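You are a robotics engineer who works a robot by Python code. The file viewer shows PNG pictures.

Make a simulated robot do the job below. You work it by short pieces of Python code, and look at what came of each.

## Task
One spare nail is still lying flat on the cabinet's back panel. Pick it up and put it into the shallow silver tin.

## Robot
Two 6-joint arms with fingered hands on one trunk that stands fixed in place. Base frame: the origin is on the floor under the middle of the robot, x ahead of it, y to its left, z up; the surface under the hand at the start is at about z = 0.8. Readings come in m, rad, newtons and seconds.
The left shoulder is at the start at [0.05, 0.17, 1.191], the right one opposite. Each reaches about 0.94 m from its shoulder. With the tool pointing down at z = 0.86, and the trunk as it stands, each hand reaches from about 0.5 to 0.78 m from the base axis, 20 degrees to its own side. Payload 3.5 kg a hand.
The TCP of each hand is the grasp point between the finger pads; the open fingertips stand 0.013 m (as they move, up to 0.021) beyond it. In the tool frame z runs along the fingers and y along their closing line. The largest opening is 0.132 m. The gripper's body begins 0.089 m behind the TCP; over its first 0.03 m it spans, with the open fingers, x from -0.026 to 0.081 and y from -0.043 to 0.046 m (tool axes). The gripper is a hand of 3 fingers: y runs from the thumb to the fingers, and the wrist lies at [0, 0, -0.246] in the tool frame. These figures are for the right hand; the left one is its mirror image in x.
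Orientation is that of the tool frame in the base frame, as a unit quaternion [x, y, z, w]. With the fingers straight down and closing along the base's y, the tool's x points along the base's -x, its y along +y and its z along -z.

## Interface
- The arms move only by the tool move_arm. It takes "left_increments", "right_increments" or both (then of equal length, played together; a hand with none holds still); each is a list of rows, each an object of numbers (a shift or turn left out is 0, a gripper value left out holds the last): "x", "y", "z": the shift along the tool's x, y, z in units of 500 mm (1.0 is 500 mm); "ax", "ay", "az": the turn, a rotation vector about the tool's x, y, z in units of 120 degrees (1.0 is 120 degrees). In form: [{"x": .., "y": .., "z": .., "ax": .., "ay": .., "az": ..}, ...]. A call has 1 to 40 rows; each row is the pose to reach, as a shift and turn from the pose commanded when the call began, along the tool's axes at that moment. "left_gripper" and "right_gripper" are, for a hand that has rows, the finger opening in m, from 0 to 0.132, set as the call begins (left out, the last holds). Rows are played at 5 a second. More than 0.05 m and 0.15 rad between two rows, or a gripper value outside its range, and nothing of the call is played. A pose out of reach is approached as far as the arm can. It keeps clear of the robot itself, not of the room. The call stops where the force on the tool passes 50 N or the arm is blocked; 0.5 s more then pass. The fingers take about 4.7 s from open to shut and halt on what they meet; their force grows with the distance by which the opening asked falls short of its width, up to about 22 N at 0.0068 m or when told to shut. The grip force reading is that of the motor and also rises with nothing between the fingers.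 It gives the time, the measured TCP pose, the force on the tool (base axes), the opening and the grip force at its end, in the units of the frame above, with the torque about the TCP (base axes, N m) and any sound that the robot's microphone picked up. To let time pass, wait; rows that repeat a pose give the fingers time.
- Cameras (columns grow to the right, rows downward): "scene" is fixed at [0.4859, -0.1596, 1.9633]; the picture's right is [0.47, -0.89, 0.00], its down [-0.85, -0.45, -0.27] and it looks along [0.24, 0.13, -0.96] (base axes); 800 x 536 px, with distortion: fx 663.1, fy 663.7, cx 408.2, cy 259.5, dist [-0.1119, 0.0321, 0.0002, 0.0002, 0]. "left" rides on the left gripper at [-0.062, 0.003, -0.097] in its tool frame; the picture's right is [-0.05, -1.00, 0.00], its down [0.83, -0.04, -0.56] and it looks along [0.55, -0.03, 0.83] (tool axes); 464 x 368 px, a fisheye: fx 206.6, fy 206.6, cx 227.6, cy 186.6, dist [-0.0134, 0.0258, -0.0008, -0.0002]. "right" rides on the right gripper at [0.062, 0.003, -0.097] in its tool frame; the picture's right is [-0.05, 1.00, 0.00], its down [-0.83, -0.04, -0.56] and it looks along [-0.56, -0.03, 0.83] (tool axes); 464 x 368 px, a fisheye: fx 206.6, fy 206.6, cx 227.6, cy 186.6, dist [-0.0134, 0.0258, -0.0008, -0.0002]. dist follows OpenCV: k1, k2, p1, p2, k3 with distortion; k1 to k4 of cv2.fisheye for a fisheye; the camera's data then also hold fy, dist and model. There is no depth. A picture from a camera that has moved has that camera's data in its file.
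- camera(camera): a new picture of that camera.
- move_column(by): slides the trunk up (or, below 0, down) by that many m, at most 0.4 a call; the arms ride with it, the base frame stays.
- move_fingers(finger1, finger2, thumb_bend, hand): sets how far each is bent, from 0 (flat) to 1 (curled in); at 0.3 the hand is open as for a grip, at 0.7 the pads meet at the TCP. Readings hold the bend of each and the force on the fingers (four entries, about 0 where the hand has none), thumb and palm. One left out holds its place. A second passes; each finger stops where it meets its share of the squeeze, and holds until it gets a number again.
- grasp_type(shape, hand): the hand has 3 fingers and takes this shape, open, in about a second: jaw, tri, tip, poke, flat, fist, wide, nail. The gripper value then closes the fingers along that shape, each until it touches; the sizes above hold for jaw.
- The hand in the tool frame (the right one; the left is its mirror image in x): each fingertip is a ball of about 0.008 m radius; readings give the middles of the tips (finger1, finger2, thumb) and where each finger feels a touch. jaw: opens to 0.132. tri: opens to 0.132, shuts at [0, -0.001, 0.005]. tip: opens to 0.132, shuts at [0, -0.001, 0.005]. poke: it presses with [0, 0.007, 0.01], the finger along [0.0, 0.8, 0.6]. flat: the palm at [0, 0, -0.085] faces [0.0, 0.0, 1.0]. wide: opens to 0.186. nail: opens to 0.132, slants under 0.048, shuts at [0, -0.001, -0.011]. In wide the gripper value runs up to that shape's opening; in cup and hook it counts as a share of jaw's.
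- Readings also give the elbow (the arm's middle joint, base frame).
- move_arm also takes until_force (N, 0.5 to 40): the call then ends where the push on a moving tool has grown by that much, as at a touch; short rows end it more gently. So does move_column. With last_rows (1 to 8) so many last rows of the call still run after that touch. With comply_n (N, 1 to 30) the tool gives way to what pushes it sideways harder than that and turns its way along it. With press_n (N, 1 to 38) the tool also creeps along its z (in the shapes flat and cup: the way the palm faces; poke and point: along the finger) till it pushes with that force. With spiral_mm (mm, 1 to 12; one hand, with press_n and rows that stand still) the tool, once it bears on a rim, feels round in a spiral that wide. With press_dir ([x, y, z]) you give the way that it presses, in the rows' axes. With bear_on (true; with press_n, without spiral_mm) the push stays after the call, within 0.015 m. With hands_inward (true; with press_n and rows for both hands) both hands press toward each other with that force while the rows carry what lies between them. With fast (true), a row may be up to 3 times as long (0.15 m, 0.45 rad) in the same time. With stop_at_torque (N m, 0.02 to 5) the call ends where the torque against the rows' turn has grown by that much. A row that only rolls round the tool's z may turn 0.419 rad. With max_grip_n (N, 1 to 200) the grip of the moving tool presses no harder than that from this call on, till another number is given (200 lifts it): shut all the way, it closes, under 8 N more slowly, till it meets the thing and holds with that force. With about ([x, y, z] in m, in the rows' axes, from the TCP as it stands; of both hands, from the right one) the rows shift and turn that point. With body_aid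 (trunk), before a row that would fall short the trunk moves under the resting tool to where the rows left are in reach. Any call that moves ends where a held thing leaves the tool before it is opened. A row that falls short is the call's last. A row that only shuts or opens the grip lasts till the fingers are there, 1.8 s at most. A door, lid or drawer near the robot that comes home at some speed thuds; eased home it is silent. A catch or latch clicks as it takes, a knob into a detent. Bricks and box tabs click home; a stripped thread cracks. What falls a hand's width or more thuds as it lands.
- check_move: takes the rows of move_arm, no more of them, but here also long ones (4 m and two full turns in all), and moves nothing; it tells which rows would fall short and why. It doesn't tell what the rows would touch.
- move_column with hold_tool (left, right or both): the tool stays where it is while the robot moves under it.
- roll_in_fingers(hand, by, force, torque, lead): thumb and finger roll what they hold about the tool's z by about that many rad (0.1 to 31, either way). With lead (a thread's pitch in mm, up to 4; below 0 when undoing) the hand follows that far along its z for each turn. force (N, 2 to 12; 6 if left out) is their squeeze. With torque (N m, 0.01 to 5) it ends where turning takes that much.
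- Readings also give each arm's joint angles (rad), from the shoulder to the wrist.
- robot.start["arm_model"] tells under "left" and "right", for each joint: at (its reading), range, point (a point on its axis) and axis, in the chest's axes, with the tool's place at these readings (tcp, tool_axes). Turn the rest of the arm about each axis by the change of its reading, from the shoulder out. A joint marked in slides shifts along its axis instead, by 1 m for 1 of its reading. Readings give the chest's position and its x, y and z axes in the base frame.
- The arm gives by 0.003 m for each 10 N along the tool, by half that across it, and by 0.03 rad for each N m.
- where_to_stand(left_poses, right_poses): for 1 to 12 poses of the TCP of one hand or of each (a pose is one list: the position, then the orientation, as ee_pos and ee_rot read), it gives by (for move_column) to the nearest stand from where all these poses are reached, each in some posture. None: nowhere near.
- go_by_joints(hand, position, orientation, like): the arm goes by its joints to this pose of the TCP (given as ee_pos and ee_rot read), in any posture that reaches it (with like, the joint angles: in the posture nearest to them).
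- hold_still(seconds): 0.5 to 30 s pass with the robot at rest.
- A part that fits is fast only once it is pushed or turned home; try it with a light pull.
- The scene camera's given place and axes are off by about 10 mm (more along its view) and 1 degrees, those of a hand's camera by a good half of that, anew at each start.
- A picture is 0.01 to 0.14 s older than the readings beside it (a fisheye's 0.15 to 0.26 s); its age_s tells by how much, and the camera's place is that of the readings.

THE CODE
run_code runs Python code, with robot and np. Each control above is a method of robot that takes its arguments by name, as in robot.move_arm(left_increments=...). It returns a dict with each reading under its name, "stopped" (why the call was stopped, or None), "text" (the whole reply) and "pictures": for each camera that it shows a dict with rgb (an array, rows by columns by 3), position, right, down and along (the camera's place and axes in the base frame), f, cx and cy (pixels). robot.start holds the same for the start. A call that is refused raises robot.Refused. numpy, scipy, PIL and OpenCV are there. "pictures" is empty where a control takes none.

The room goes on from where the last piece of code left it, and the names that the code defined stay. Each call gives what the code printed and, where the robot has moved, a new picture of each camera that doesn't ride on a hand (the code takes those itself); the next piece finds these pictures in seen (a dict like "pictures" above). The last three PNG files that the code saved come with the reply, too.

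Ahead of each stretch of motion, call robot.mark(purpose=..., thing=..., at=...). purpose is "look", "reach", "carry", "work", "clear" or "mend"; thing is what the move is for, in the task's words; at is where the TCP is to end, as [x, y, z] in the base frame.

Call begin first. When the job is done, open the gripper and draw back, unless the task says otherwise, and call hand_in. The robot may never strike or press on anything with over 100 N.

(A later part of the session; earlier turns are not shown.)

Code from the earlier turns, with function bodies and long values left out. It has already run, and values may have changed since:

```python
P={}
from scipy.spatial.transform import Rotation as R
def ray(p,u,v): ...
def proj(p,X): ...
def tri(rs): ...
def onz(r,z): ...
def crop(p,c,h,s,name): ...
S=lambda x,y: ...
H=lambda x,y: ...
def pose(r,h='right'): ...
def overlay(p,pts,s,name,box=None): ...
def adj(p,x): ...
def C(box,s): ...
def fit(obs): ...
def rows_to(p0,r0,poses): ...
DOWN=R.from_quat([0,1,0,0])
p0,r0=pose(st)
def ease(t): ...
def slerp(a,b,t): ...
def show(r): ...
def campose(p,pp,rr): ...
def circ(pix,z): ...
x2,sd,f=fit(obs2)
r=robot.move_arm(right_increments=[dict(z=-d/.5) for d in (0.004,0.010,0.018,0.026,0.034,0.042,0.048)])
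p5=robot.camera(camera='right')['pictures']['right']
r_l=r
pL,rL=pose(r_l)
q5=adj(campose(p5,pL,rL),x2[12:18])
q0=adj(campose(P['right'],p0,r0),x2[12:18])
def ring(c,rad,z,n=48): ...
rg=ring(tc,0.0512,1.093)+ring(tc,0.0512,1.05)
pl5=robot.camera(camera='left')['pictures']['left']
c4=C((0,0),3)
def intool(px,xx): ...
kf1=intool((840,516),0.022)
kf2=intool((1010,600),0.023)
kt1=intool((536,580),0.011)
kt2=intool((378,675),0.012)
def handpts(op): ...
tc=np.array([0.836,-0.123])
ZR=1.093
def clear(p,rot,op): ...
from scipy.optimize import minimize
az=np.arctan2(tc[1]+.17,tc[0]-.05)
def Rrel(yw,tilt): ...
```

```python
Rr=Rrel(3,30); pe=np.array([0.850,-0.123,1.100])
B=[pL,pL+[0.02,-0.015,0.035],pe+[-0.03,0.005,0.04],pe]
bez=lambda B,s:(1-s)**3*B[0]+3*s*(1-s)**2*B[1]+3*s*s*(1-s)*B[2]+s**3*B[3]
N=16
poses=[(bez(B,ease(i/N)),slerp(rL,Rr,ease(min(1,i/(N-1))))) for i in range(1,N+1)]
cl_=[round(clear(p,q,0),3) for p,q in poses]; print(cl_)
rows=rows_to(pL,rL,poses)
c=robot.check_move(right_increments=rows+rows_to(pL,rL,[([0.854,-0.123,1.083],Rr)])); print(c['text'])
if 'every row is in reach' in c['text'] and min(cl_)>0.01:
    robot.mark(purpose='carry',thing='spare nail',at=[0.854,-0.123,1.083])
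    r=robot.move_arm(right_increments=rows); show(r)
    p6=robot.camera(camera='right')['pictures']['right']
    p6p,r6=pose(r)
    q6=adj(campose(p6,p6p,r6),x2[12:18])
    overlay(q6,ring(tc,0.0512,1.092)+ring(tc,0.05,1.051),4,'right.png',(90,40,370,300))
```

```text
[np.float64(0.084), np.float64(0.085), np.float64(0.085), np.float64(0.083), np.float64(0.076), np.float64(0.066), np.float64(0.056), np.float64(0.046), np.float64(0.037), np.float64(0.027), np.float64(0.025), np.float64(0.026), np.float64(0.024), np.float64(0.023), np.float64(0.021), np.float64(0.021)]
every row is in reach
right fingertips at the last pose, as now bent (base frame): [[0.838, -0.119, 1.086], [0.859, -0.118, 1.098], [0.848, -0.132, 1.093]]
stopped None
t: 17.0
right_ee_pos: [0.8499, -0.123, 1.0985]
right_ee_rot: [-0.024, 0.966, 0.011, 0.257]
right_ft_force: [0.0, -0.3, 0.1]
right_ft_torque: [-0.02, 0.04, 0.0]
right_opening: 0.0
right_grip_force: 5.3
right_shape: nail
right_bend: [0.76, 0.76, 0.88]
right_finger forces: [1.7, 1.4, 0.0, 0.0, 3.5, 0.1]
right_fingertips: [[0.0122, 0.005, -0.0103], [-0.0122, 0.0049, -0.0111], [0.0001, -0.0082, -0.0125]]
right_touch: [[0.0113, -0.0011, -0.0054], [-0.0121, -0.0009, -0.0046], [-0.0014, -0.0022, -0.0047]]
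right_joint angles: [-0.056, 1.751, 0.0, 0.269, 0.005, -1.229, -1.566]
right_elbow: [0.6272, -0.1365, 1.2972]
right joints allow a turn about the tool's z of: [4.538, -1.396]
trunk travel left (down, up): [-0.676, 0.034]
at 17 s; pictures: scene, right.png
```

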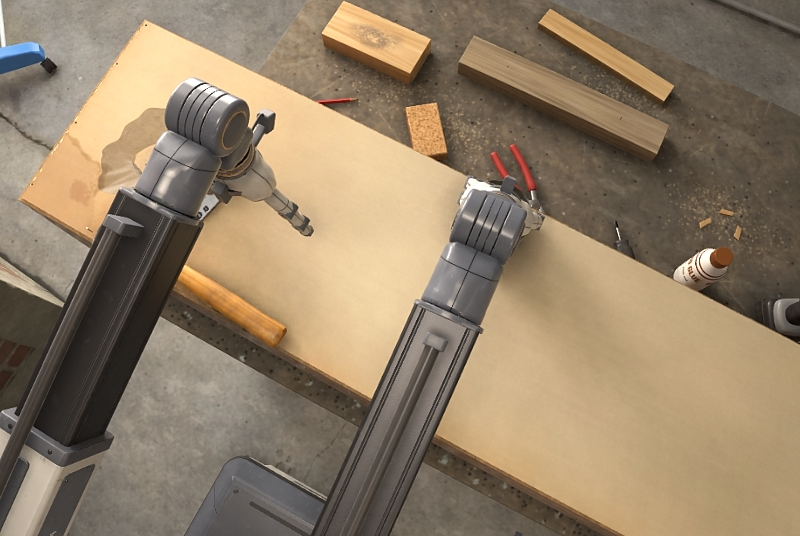

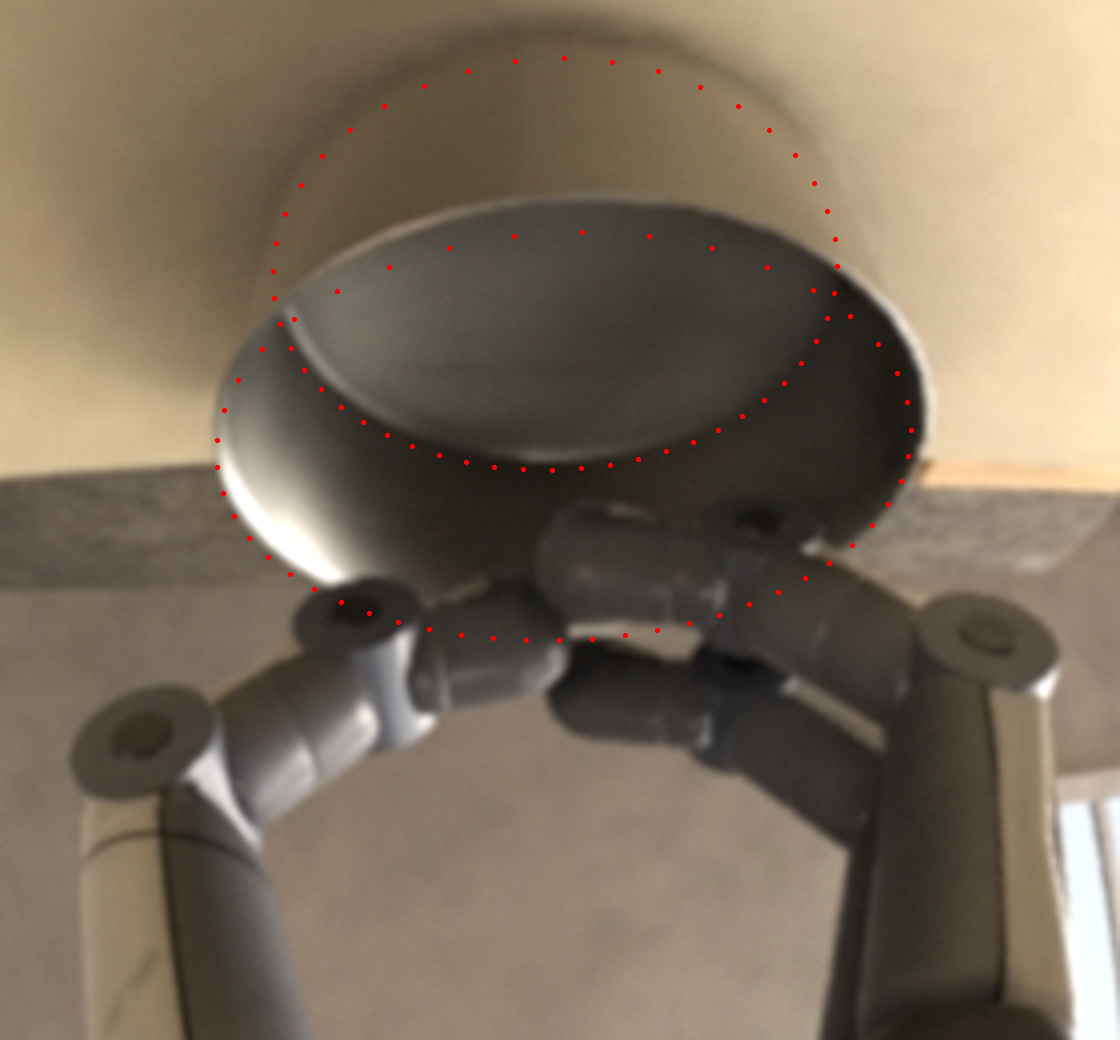

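```python
c6=C((90,40),4)
rim6=[(215,440),(235,365),(300,290),(400,232),(490,204),(590,194),(700,206),(800,243),(880,305),(922,365),(930,420),(905,485),(250,540),(310,580),(620,625)]
base6=[(400,85),(480,45),(570,30),(660,45),(760,95)]
def fc(pix,z):
    pts=np.array([onz(ray(q6,*c6(*q)),z) for q in pix])
    A=np.c_[2*pts[:,:2],np.ones(len(pts))]; s=np.linalg.lstsq(A,(pts[:,:2]**2).sum(1),rcond=None)[0]
    rad=np.sqrt(s[2]+s[0]**2+s[1]**2)
    return s[:2],rad,np.std(np.linalg.norm(pts[:,:2]-s[:2],axis=1))
for z in (1.086,1.088,1.09,1.092,1.094): print(z,fc(rim6,z))
print(fc(base6+[(292,315),(340,390),(430,440),(550,460),(680,440),(780,385)],1.05))
```

```text
1.086 (array([ 0.8406, -0.1218]), np.float64(0.05592645631112982), np.float64(0.0007596410503497956))
1.088 (array([ 0.8376, -0.122 ]), np.float64(0.05434924958593853), np.float64(0.0007382180771745804))
1.09 (array([ 0.8345, -0.1222]), np.float64(0.05277204286075715), np.float64(0.00071679510399938))
1.092 (array([ 0.8314, -0.1224]), np.float64(0.05119483613557635), np.float64(0.0006953721308241903))
1.094 (array([ 0.8284, -0.1226]), np.float64(0.049617629410390614), np.float64(0.0006739491576489855))
(array([ 0.833 , -0.1211]), np.float64(0.05029863812196195), np.float64(0.00046477468605596144))
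at 17 s; pictures: none, as the robot has not moved
```

```python
tc=np.array([0.832,-0.122]); ZR=1.092
pr=np.array([0.849,-0.122,1.083]); print(clear(pr,r6,0.008))
robot.mark(purpose='carry',thing='spare nail',at=pr.tolist())
r=robot.move_arm(right_increments=rows_to(p6p,r6,[(p6p+(pr-p6p)*ease(i/4),r6) for i in range(1,5)]),until_force=3); show(r)
if r['stopped'] is None:
    robot.mark(purpose='clear',thing='spare nail',at=pr.tolist())
    r=robot.move_arm(right_increments=[dict(z=0)],right_gripper=0.012); show(r)
p7=robot.camera(camera='right')['pictures']['right']
overlay(p7,[],4,'right.png',(90,40,370,300))
```

```text
0.005872800042553788
stopped None
t: 18.2
right_ee_pos: [0.8493, -0.1218, 1.0823]
right_ee_rot: [-0.024, 0.966, 0.011, 0.257]
right_ft_force: [-0.2, -0.3, -0.1]
right_ft_torque: [-0.01, -0.03, -0.01]
right_opening: 0.0
right_grip_force: 4.8
right_shape: nail
right_bend: [0.76, 0.76, 0.88]
right_finger forces: [1.7, 1.4, 0.0, 0.0, 3.5, 0.0]
right_fingertips: [[0.0122, 0.005, -0.0103], [-0.0122, 0.0049, -0.0111], [0.0001, -0.0082, -0.0125]]
right_touch: [[0.0109, -0.0011, -0.0047], [-0.0115, -0.0007, -0.0049], [-0.0008, -0.0025, -0.005]]
right_joint angles: [-0.058, 1.728, 0.0, 0.265, 0.005, -1.206, -1.564]
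right_elbow: [0.6257, -0.1383, 1.283]
right joints allow a turn about the tool's z of: [4.538, -1.396]
trunk travel left (down, up): [-0.676, 0.034]
stopped None
t: 19.7
right_ee_pos: [0.8493, -0.1218, 1.0823]
right_ee_rot: [-0.024, 0.966, 0.011, 0.257]
right_ft_force: [1.0, 0.7, -0.5]
right_mean force: [0.18, -0.21, -0.08]
right_ft_torque: [-0.01, -0.02, -0.01]
right_opening: 0.0116
right_grip_force: 0.1
right_shape: nail
right_bend: [0.72, 0.72, 0.56]
right_finger forces: [0.0, 0.0, 0.0, 0.1, 0.1, 0.1]
right_fingertips: [[0.012, 0.0136, -0.0114], [-0.0121, 0.0131, -0.0106], [-0.0003, -0.0158, -0.0112]]
right_joint angles: [-0.058, 1.728, 0.0, 0.265, 0.005, -1.208, -1.564]
right_elbow: [0.6257, -0.1383, 1.283]
right joints allow a turn about the tool's z of: [4.538, -1.396]
trunk travel left (down, up): [-0.676, 0.034]
at 20 s; pictures: scene, right.png
```

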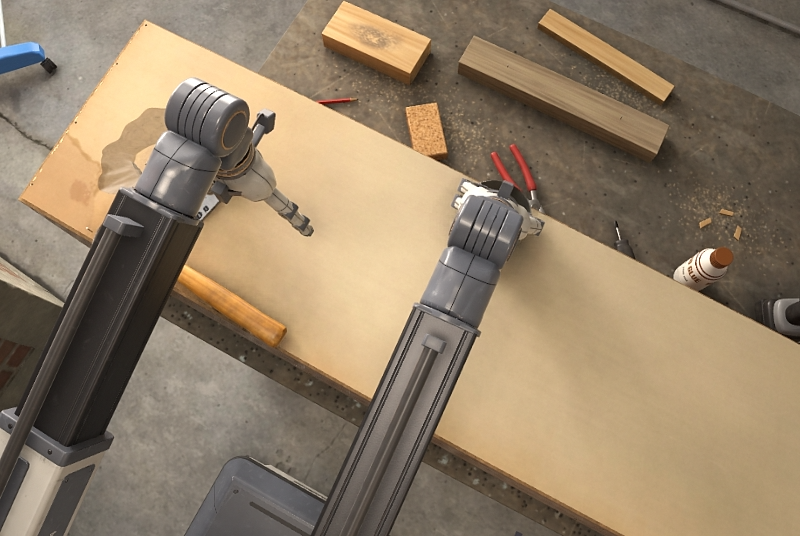

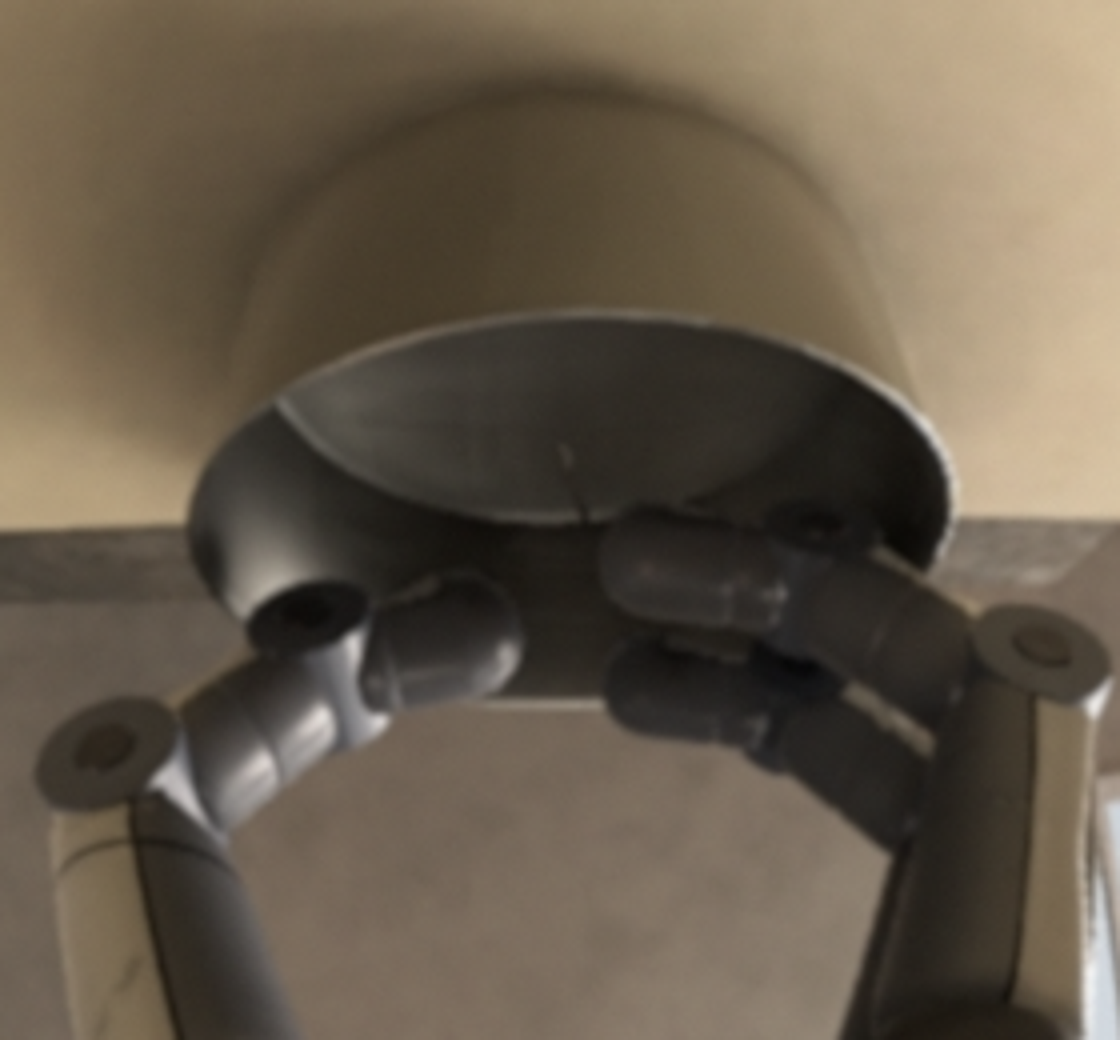

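```python
pa,ra=pose(r)
pend=np.array([0.68,-0.17,1.14])
robot.mark(purpose='clear',thing='spare nail',at=pend.tolist())
pb=pa+[-0.010,0,0.032]
r=robot.move_arm(right_increments=rows_to(pa,ra,[(pa+(pb-pa)*s,ra) for s in (.25,.62,1)]))
print(r['stopped'])
pb,rb=pose(r)
B=[pb,pb+[-0.02,0,0.04],pend+[0.05,0.012,0.01],pend]
N=15
poses=[(bez(B,np.sin(i/N*np.pi/2)*.5+ease(i/N)*.5),slerp(rb,DOWN,ease(i/N))) for i in range(1,N+1)]
rows=rows_to(pb,rb,poses)
c=robot.check_move(right_increments=rows); print(c['text'])
if 'every row is in reach' in c['text']:
    r=robot.move_arm(right_increments=rows,right_gripper=0.09,max_grip_n=200); show(r)
ps=robot.camera(camera='scene')['pictures']['scene']
overlay(ps,[],8,'s.png',(440,165,560,275))
overlay(robot.camera(camera='right')['pictures']['right'],[],3,'right.png')
```

```text
None
every row is in reach
right fingertips at the last pose, as now bent (base frame): [[0.667, -0.156, 1.151], [0.691, -0.157, 1.151], [0.679, -0.186, 1.152]]
stopped None
t: 24.1
right_ee_pos: [0.679, -0.1703, 1.1402]
right_ee_rot: [-0.001, 1.0, -0.001, 0.002]
right_ft_force: [0.7, 0.0, -0.3]
right_ft_torque: [0.0, 0.0, 0.04]
right_opening: 0.089
right_grip_force: 0.1
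right_shape: nail
right_bend: [0.43, 0.43, 0.43]
right_finger forces: [0.1, 0.1, 0.1, 0.1, 0.0, 0.1]
right_fingertips: [[0.0118, 0.0532, 0.0045], [-0.0119, 0.0523, 0.0045], [0.0, -0.0541, 0.0042]]
right_joint angles: [0.0, 1.876, 0.0, 0.237, -0.002, -1.871, -1.573]
right_elbow: [0.5802, -0.17, 1.3573]
right joints allow a turn about the tool's z of: [4.538, -1.396]
trunk travel left (down, up): [-0.676, 0.034]
at 24 s; pictures: scene, s.png, right.png
```

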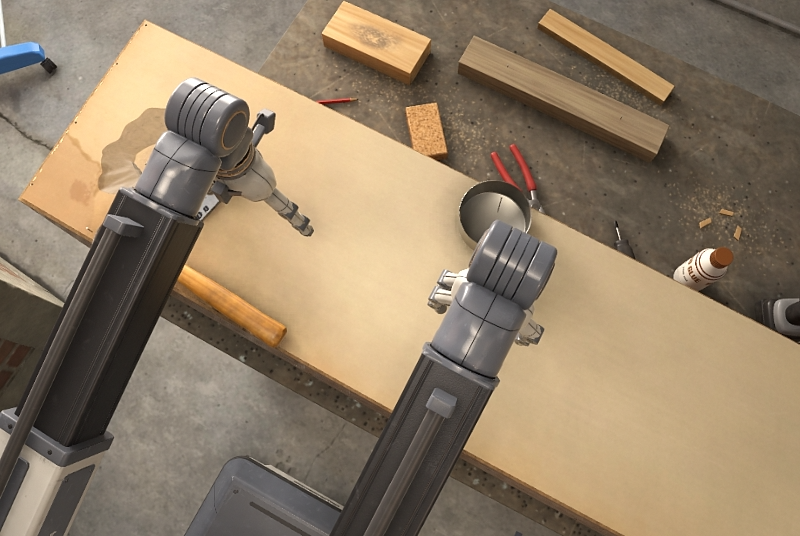

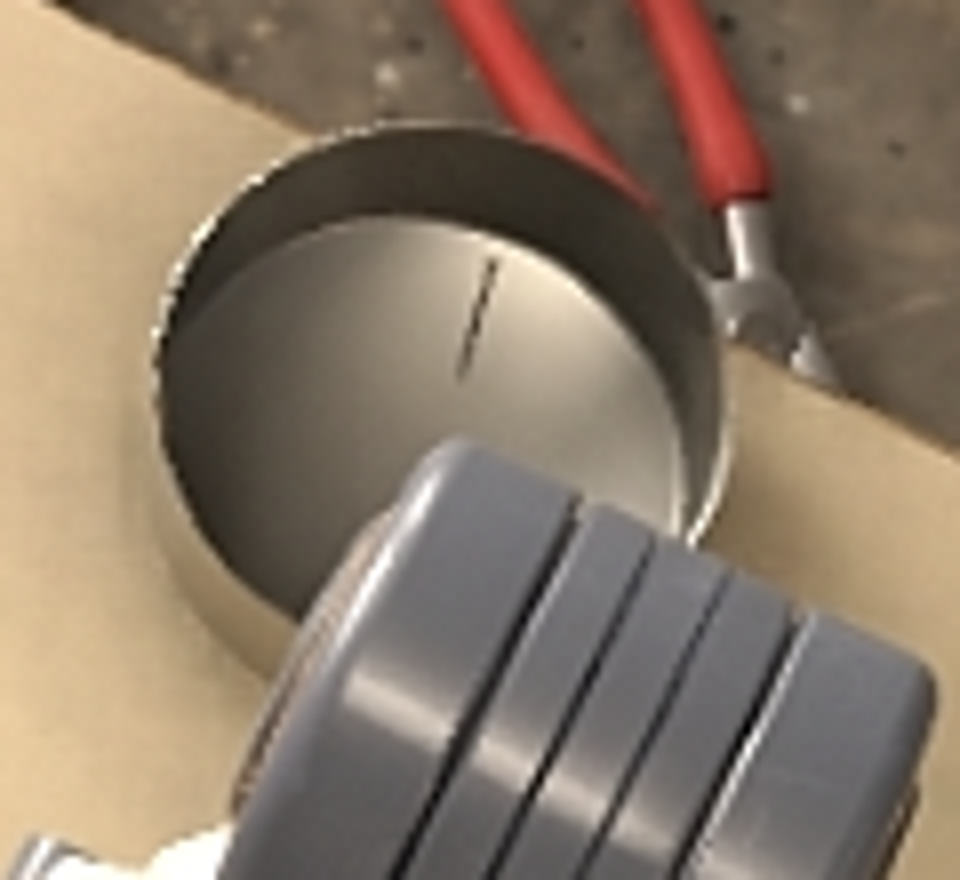

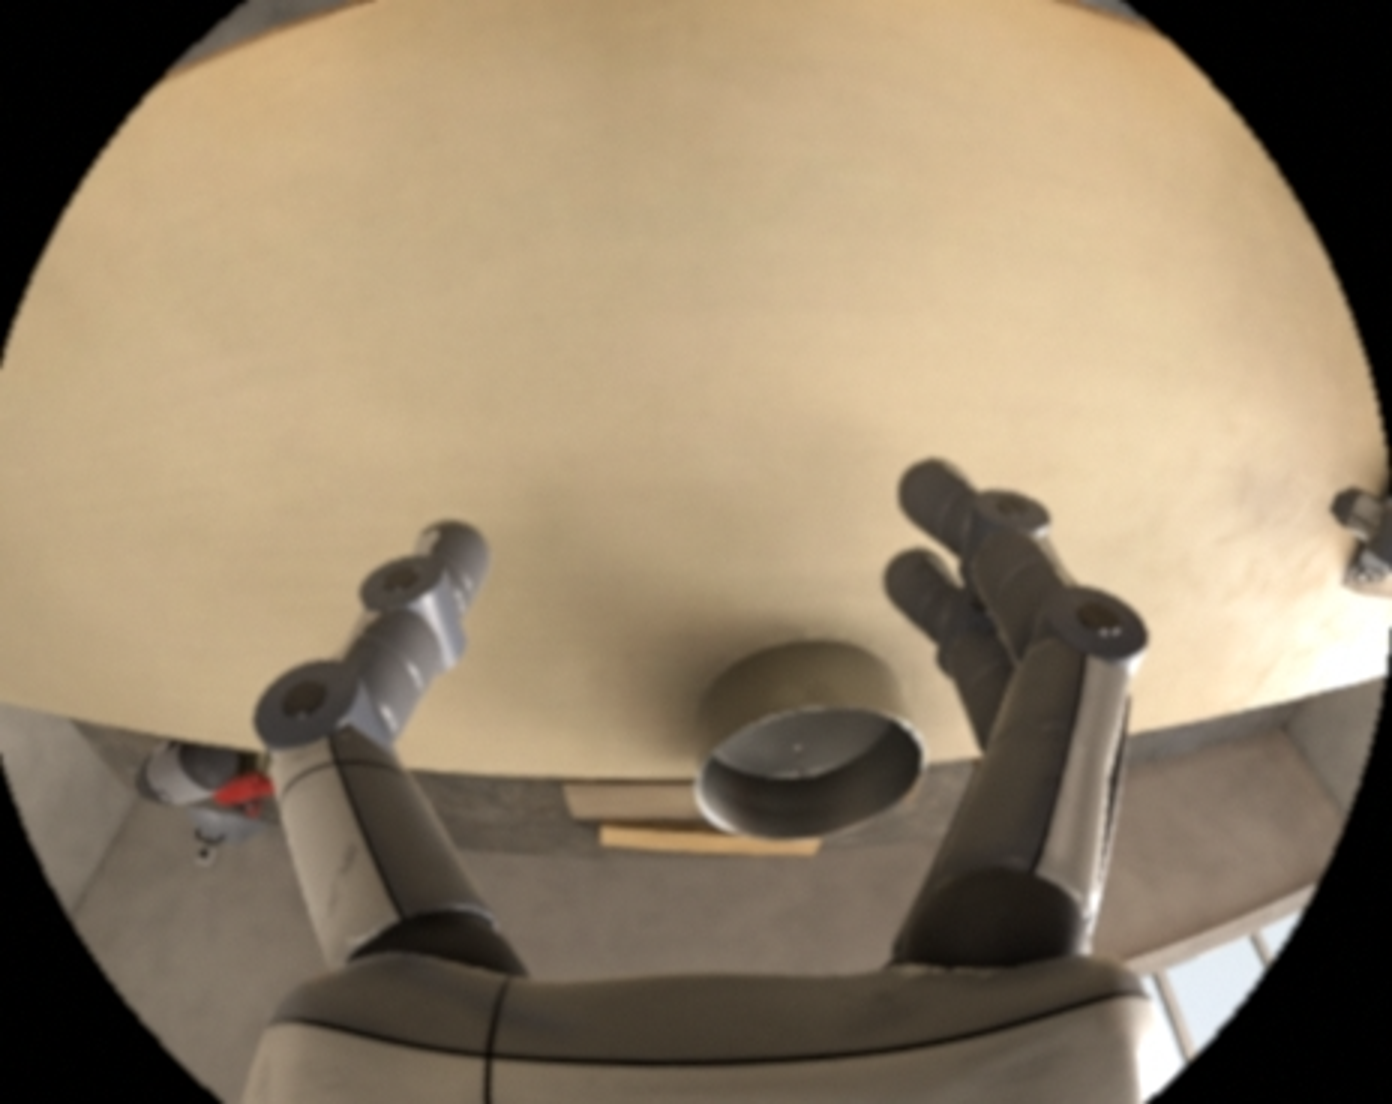

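Request:
hand_in()

```text
Handed in.
```

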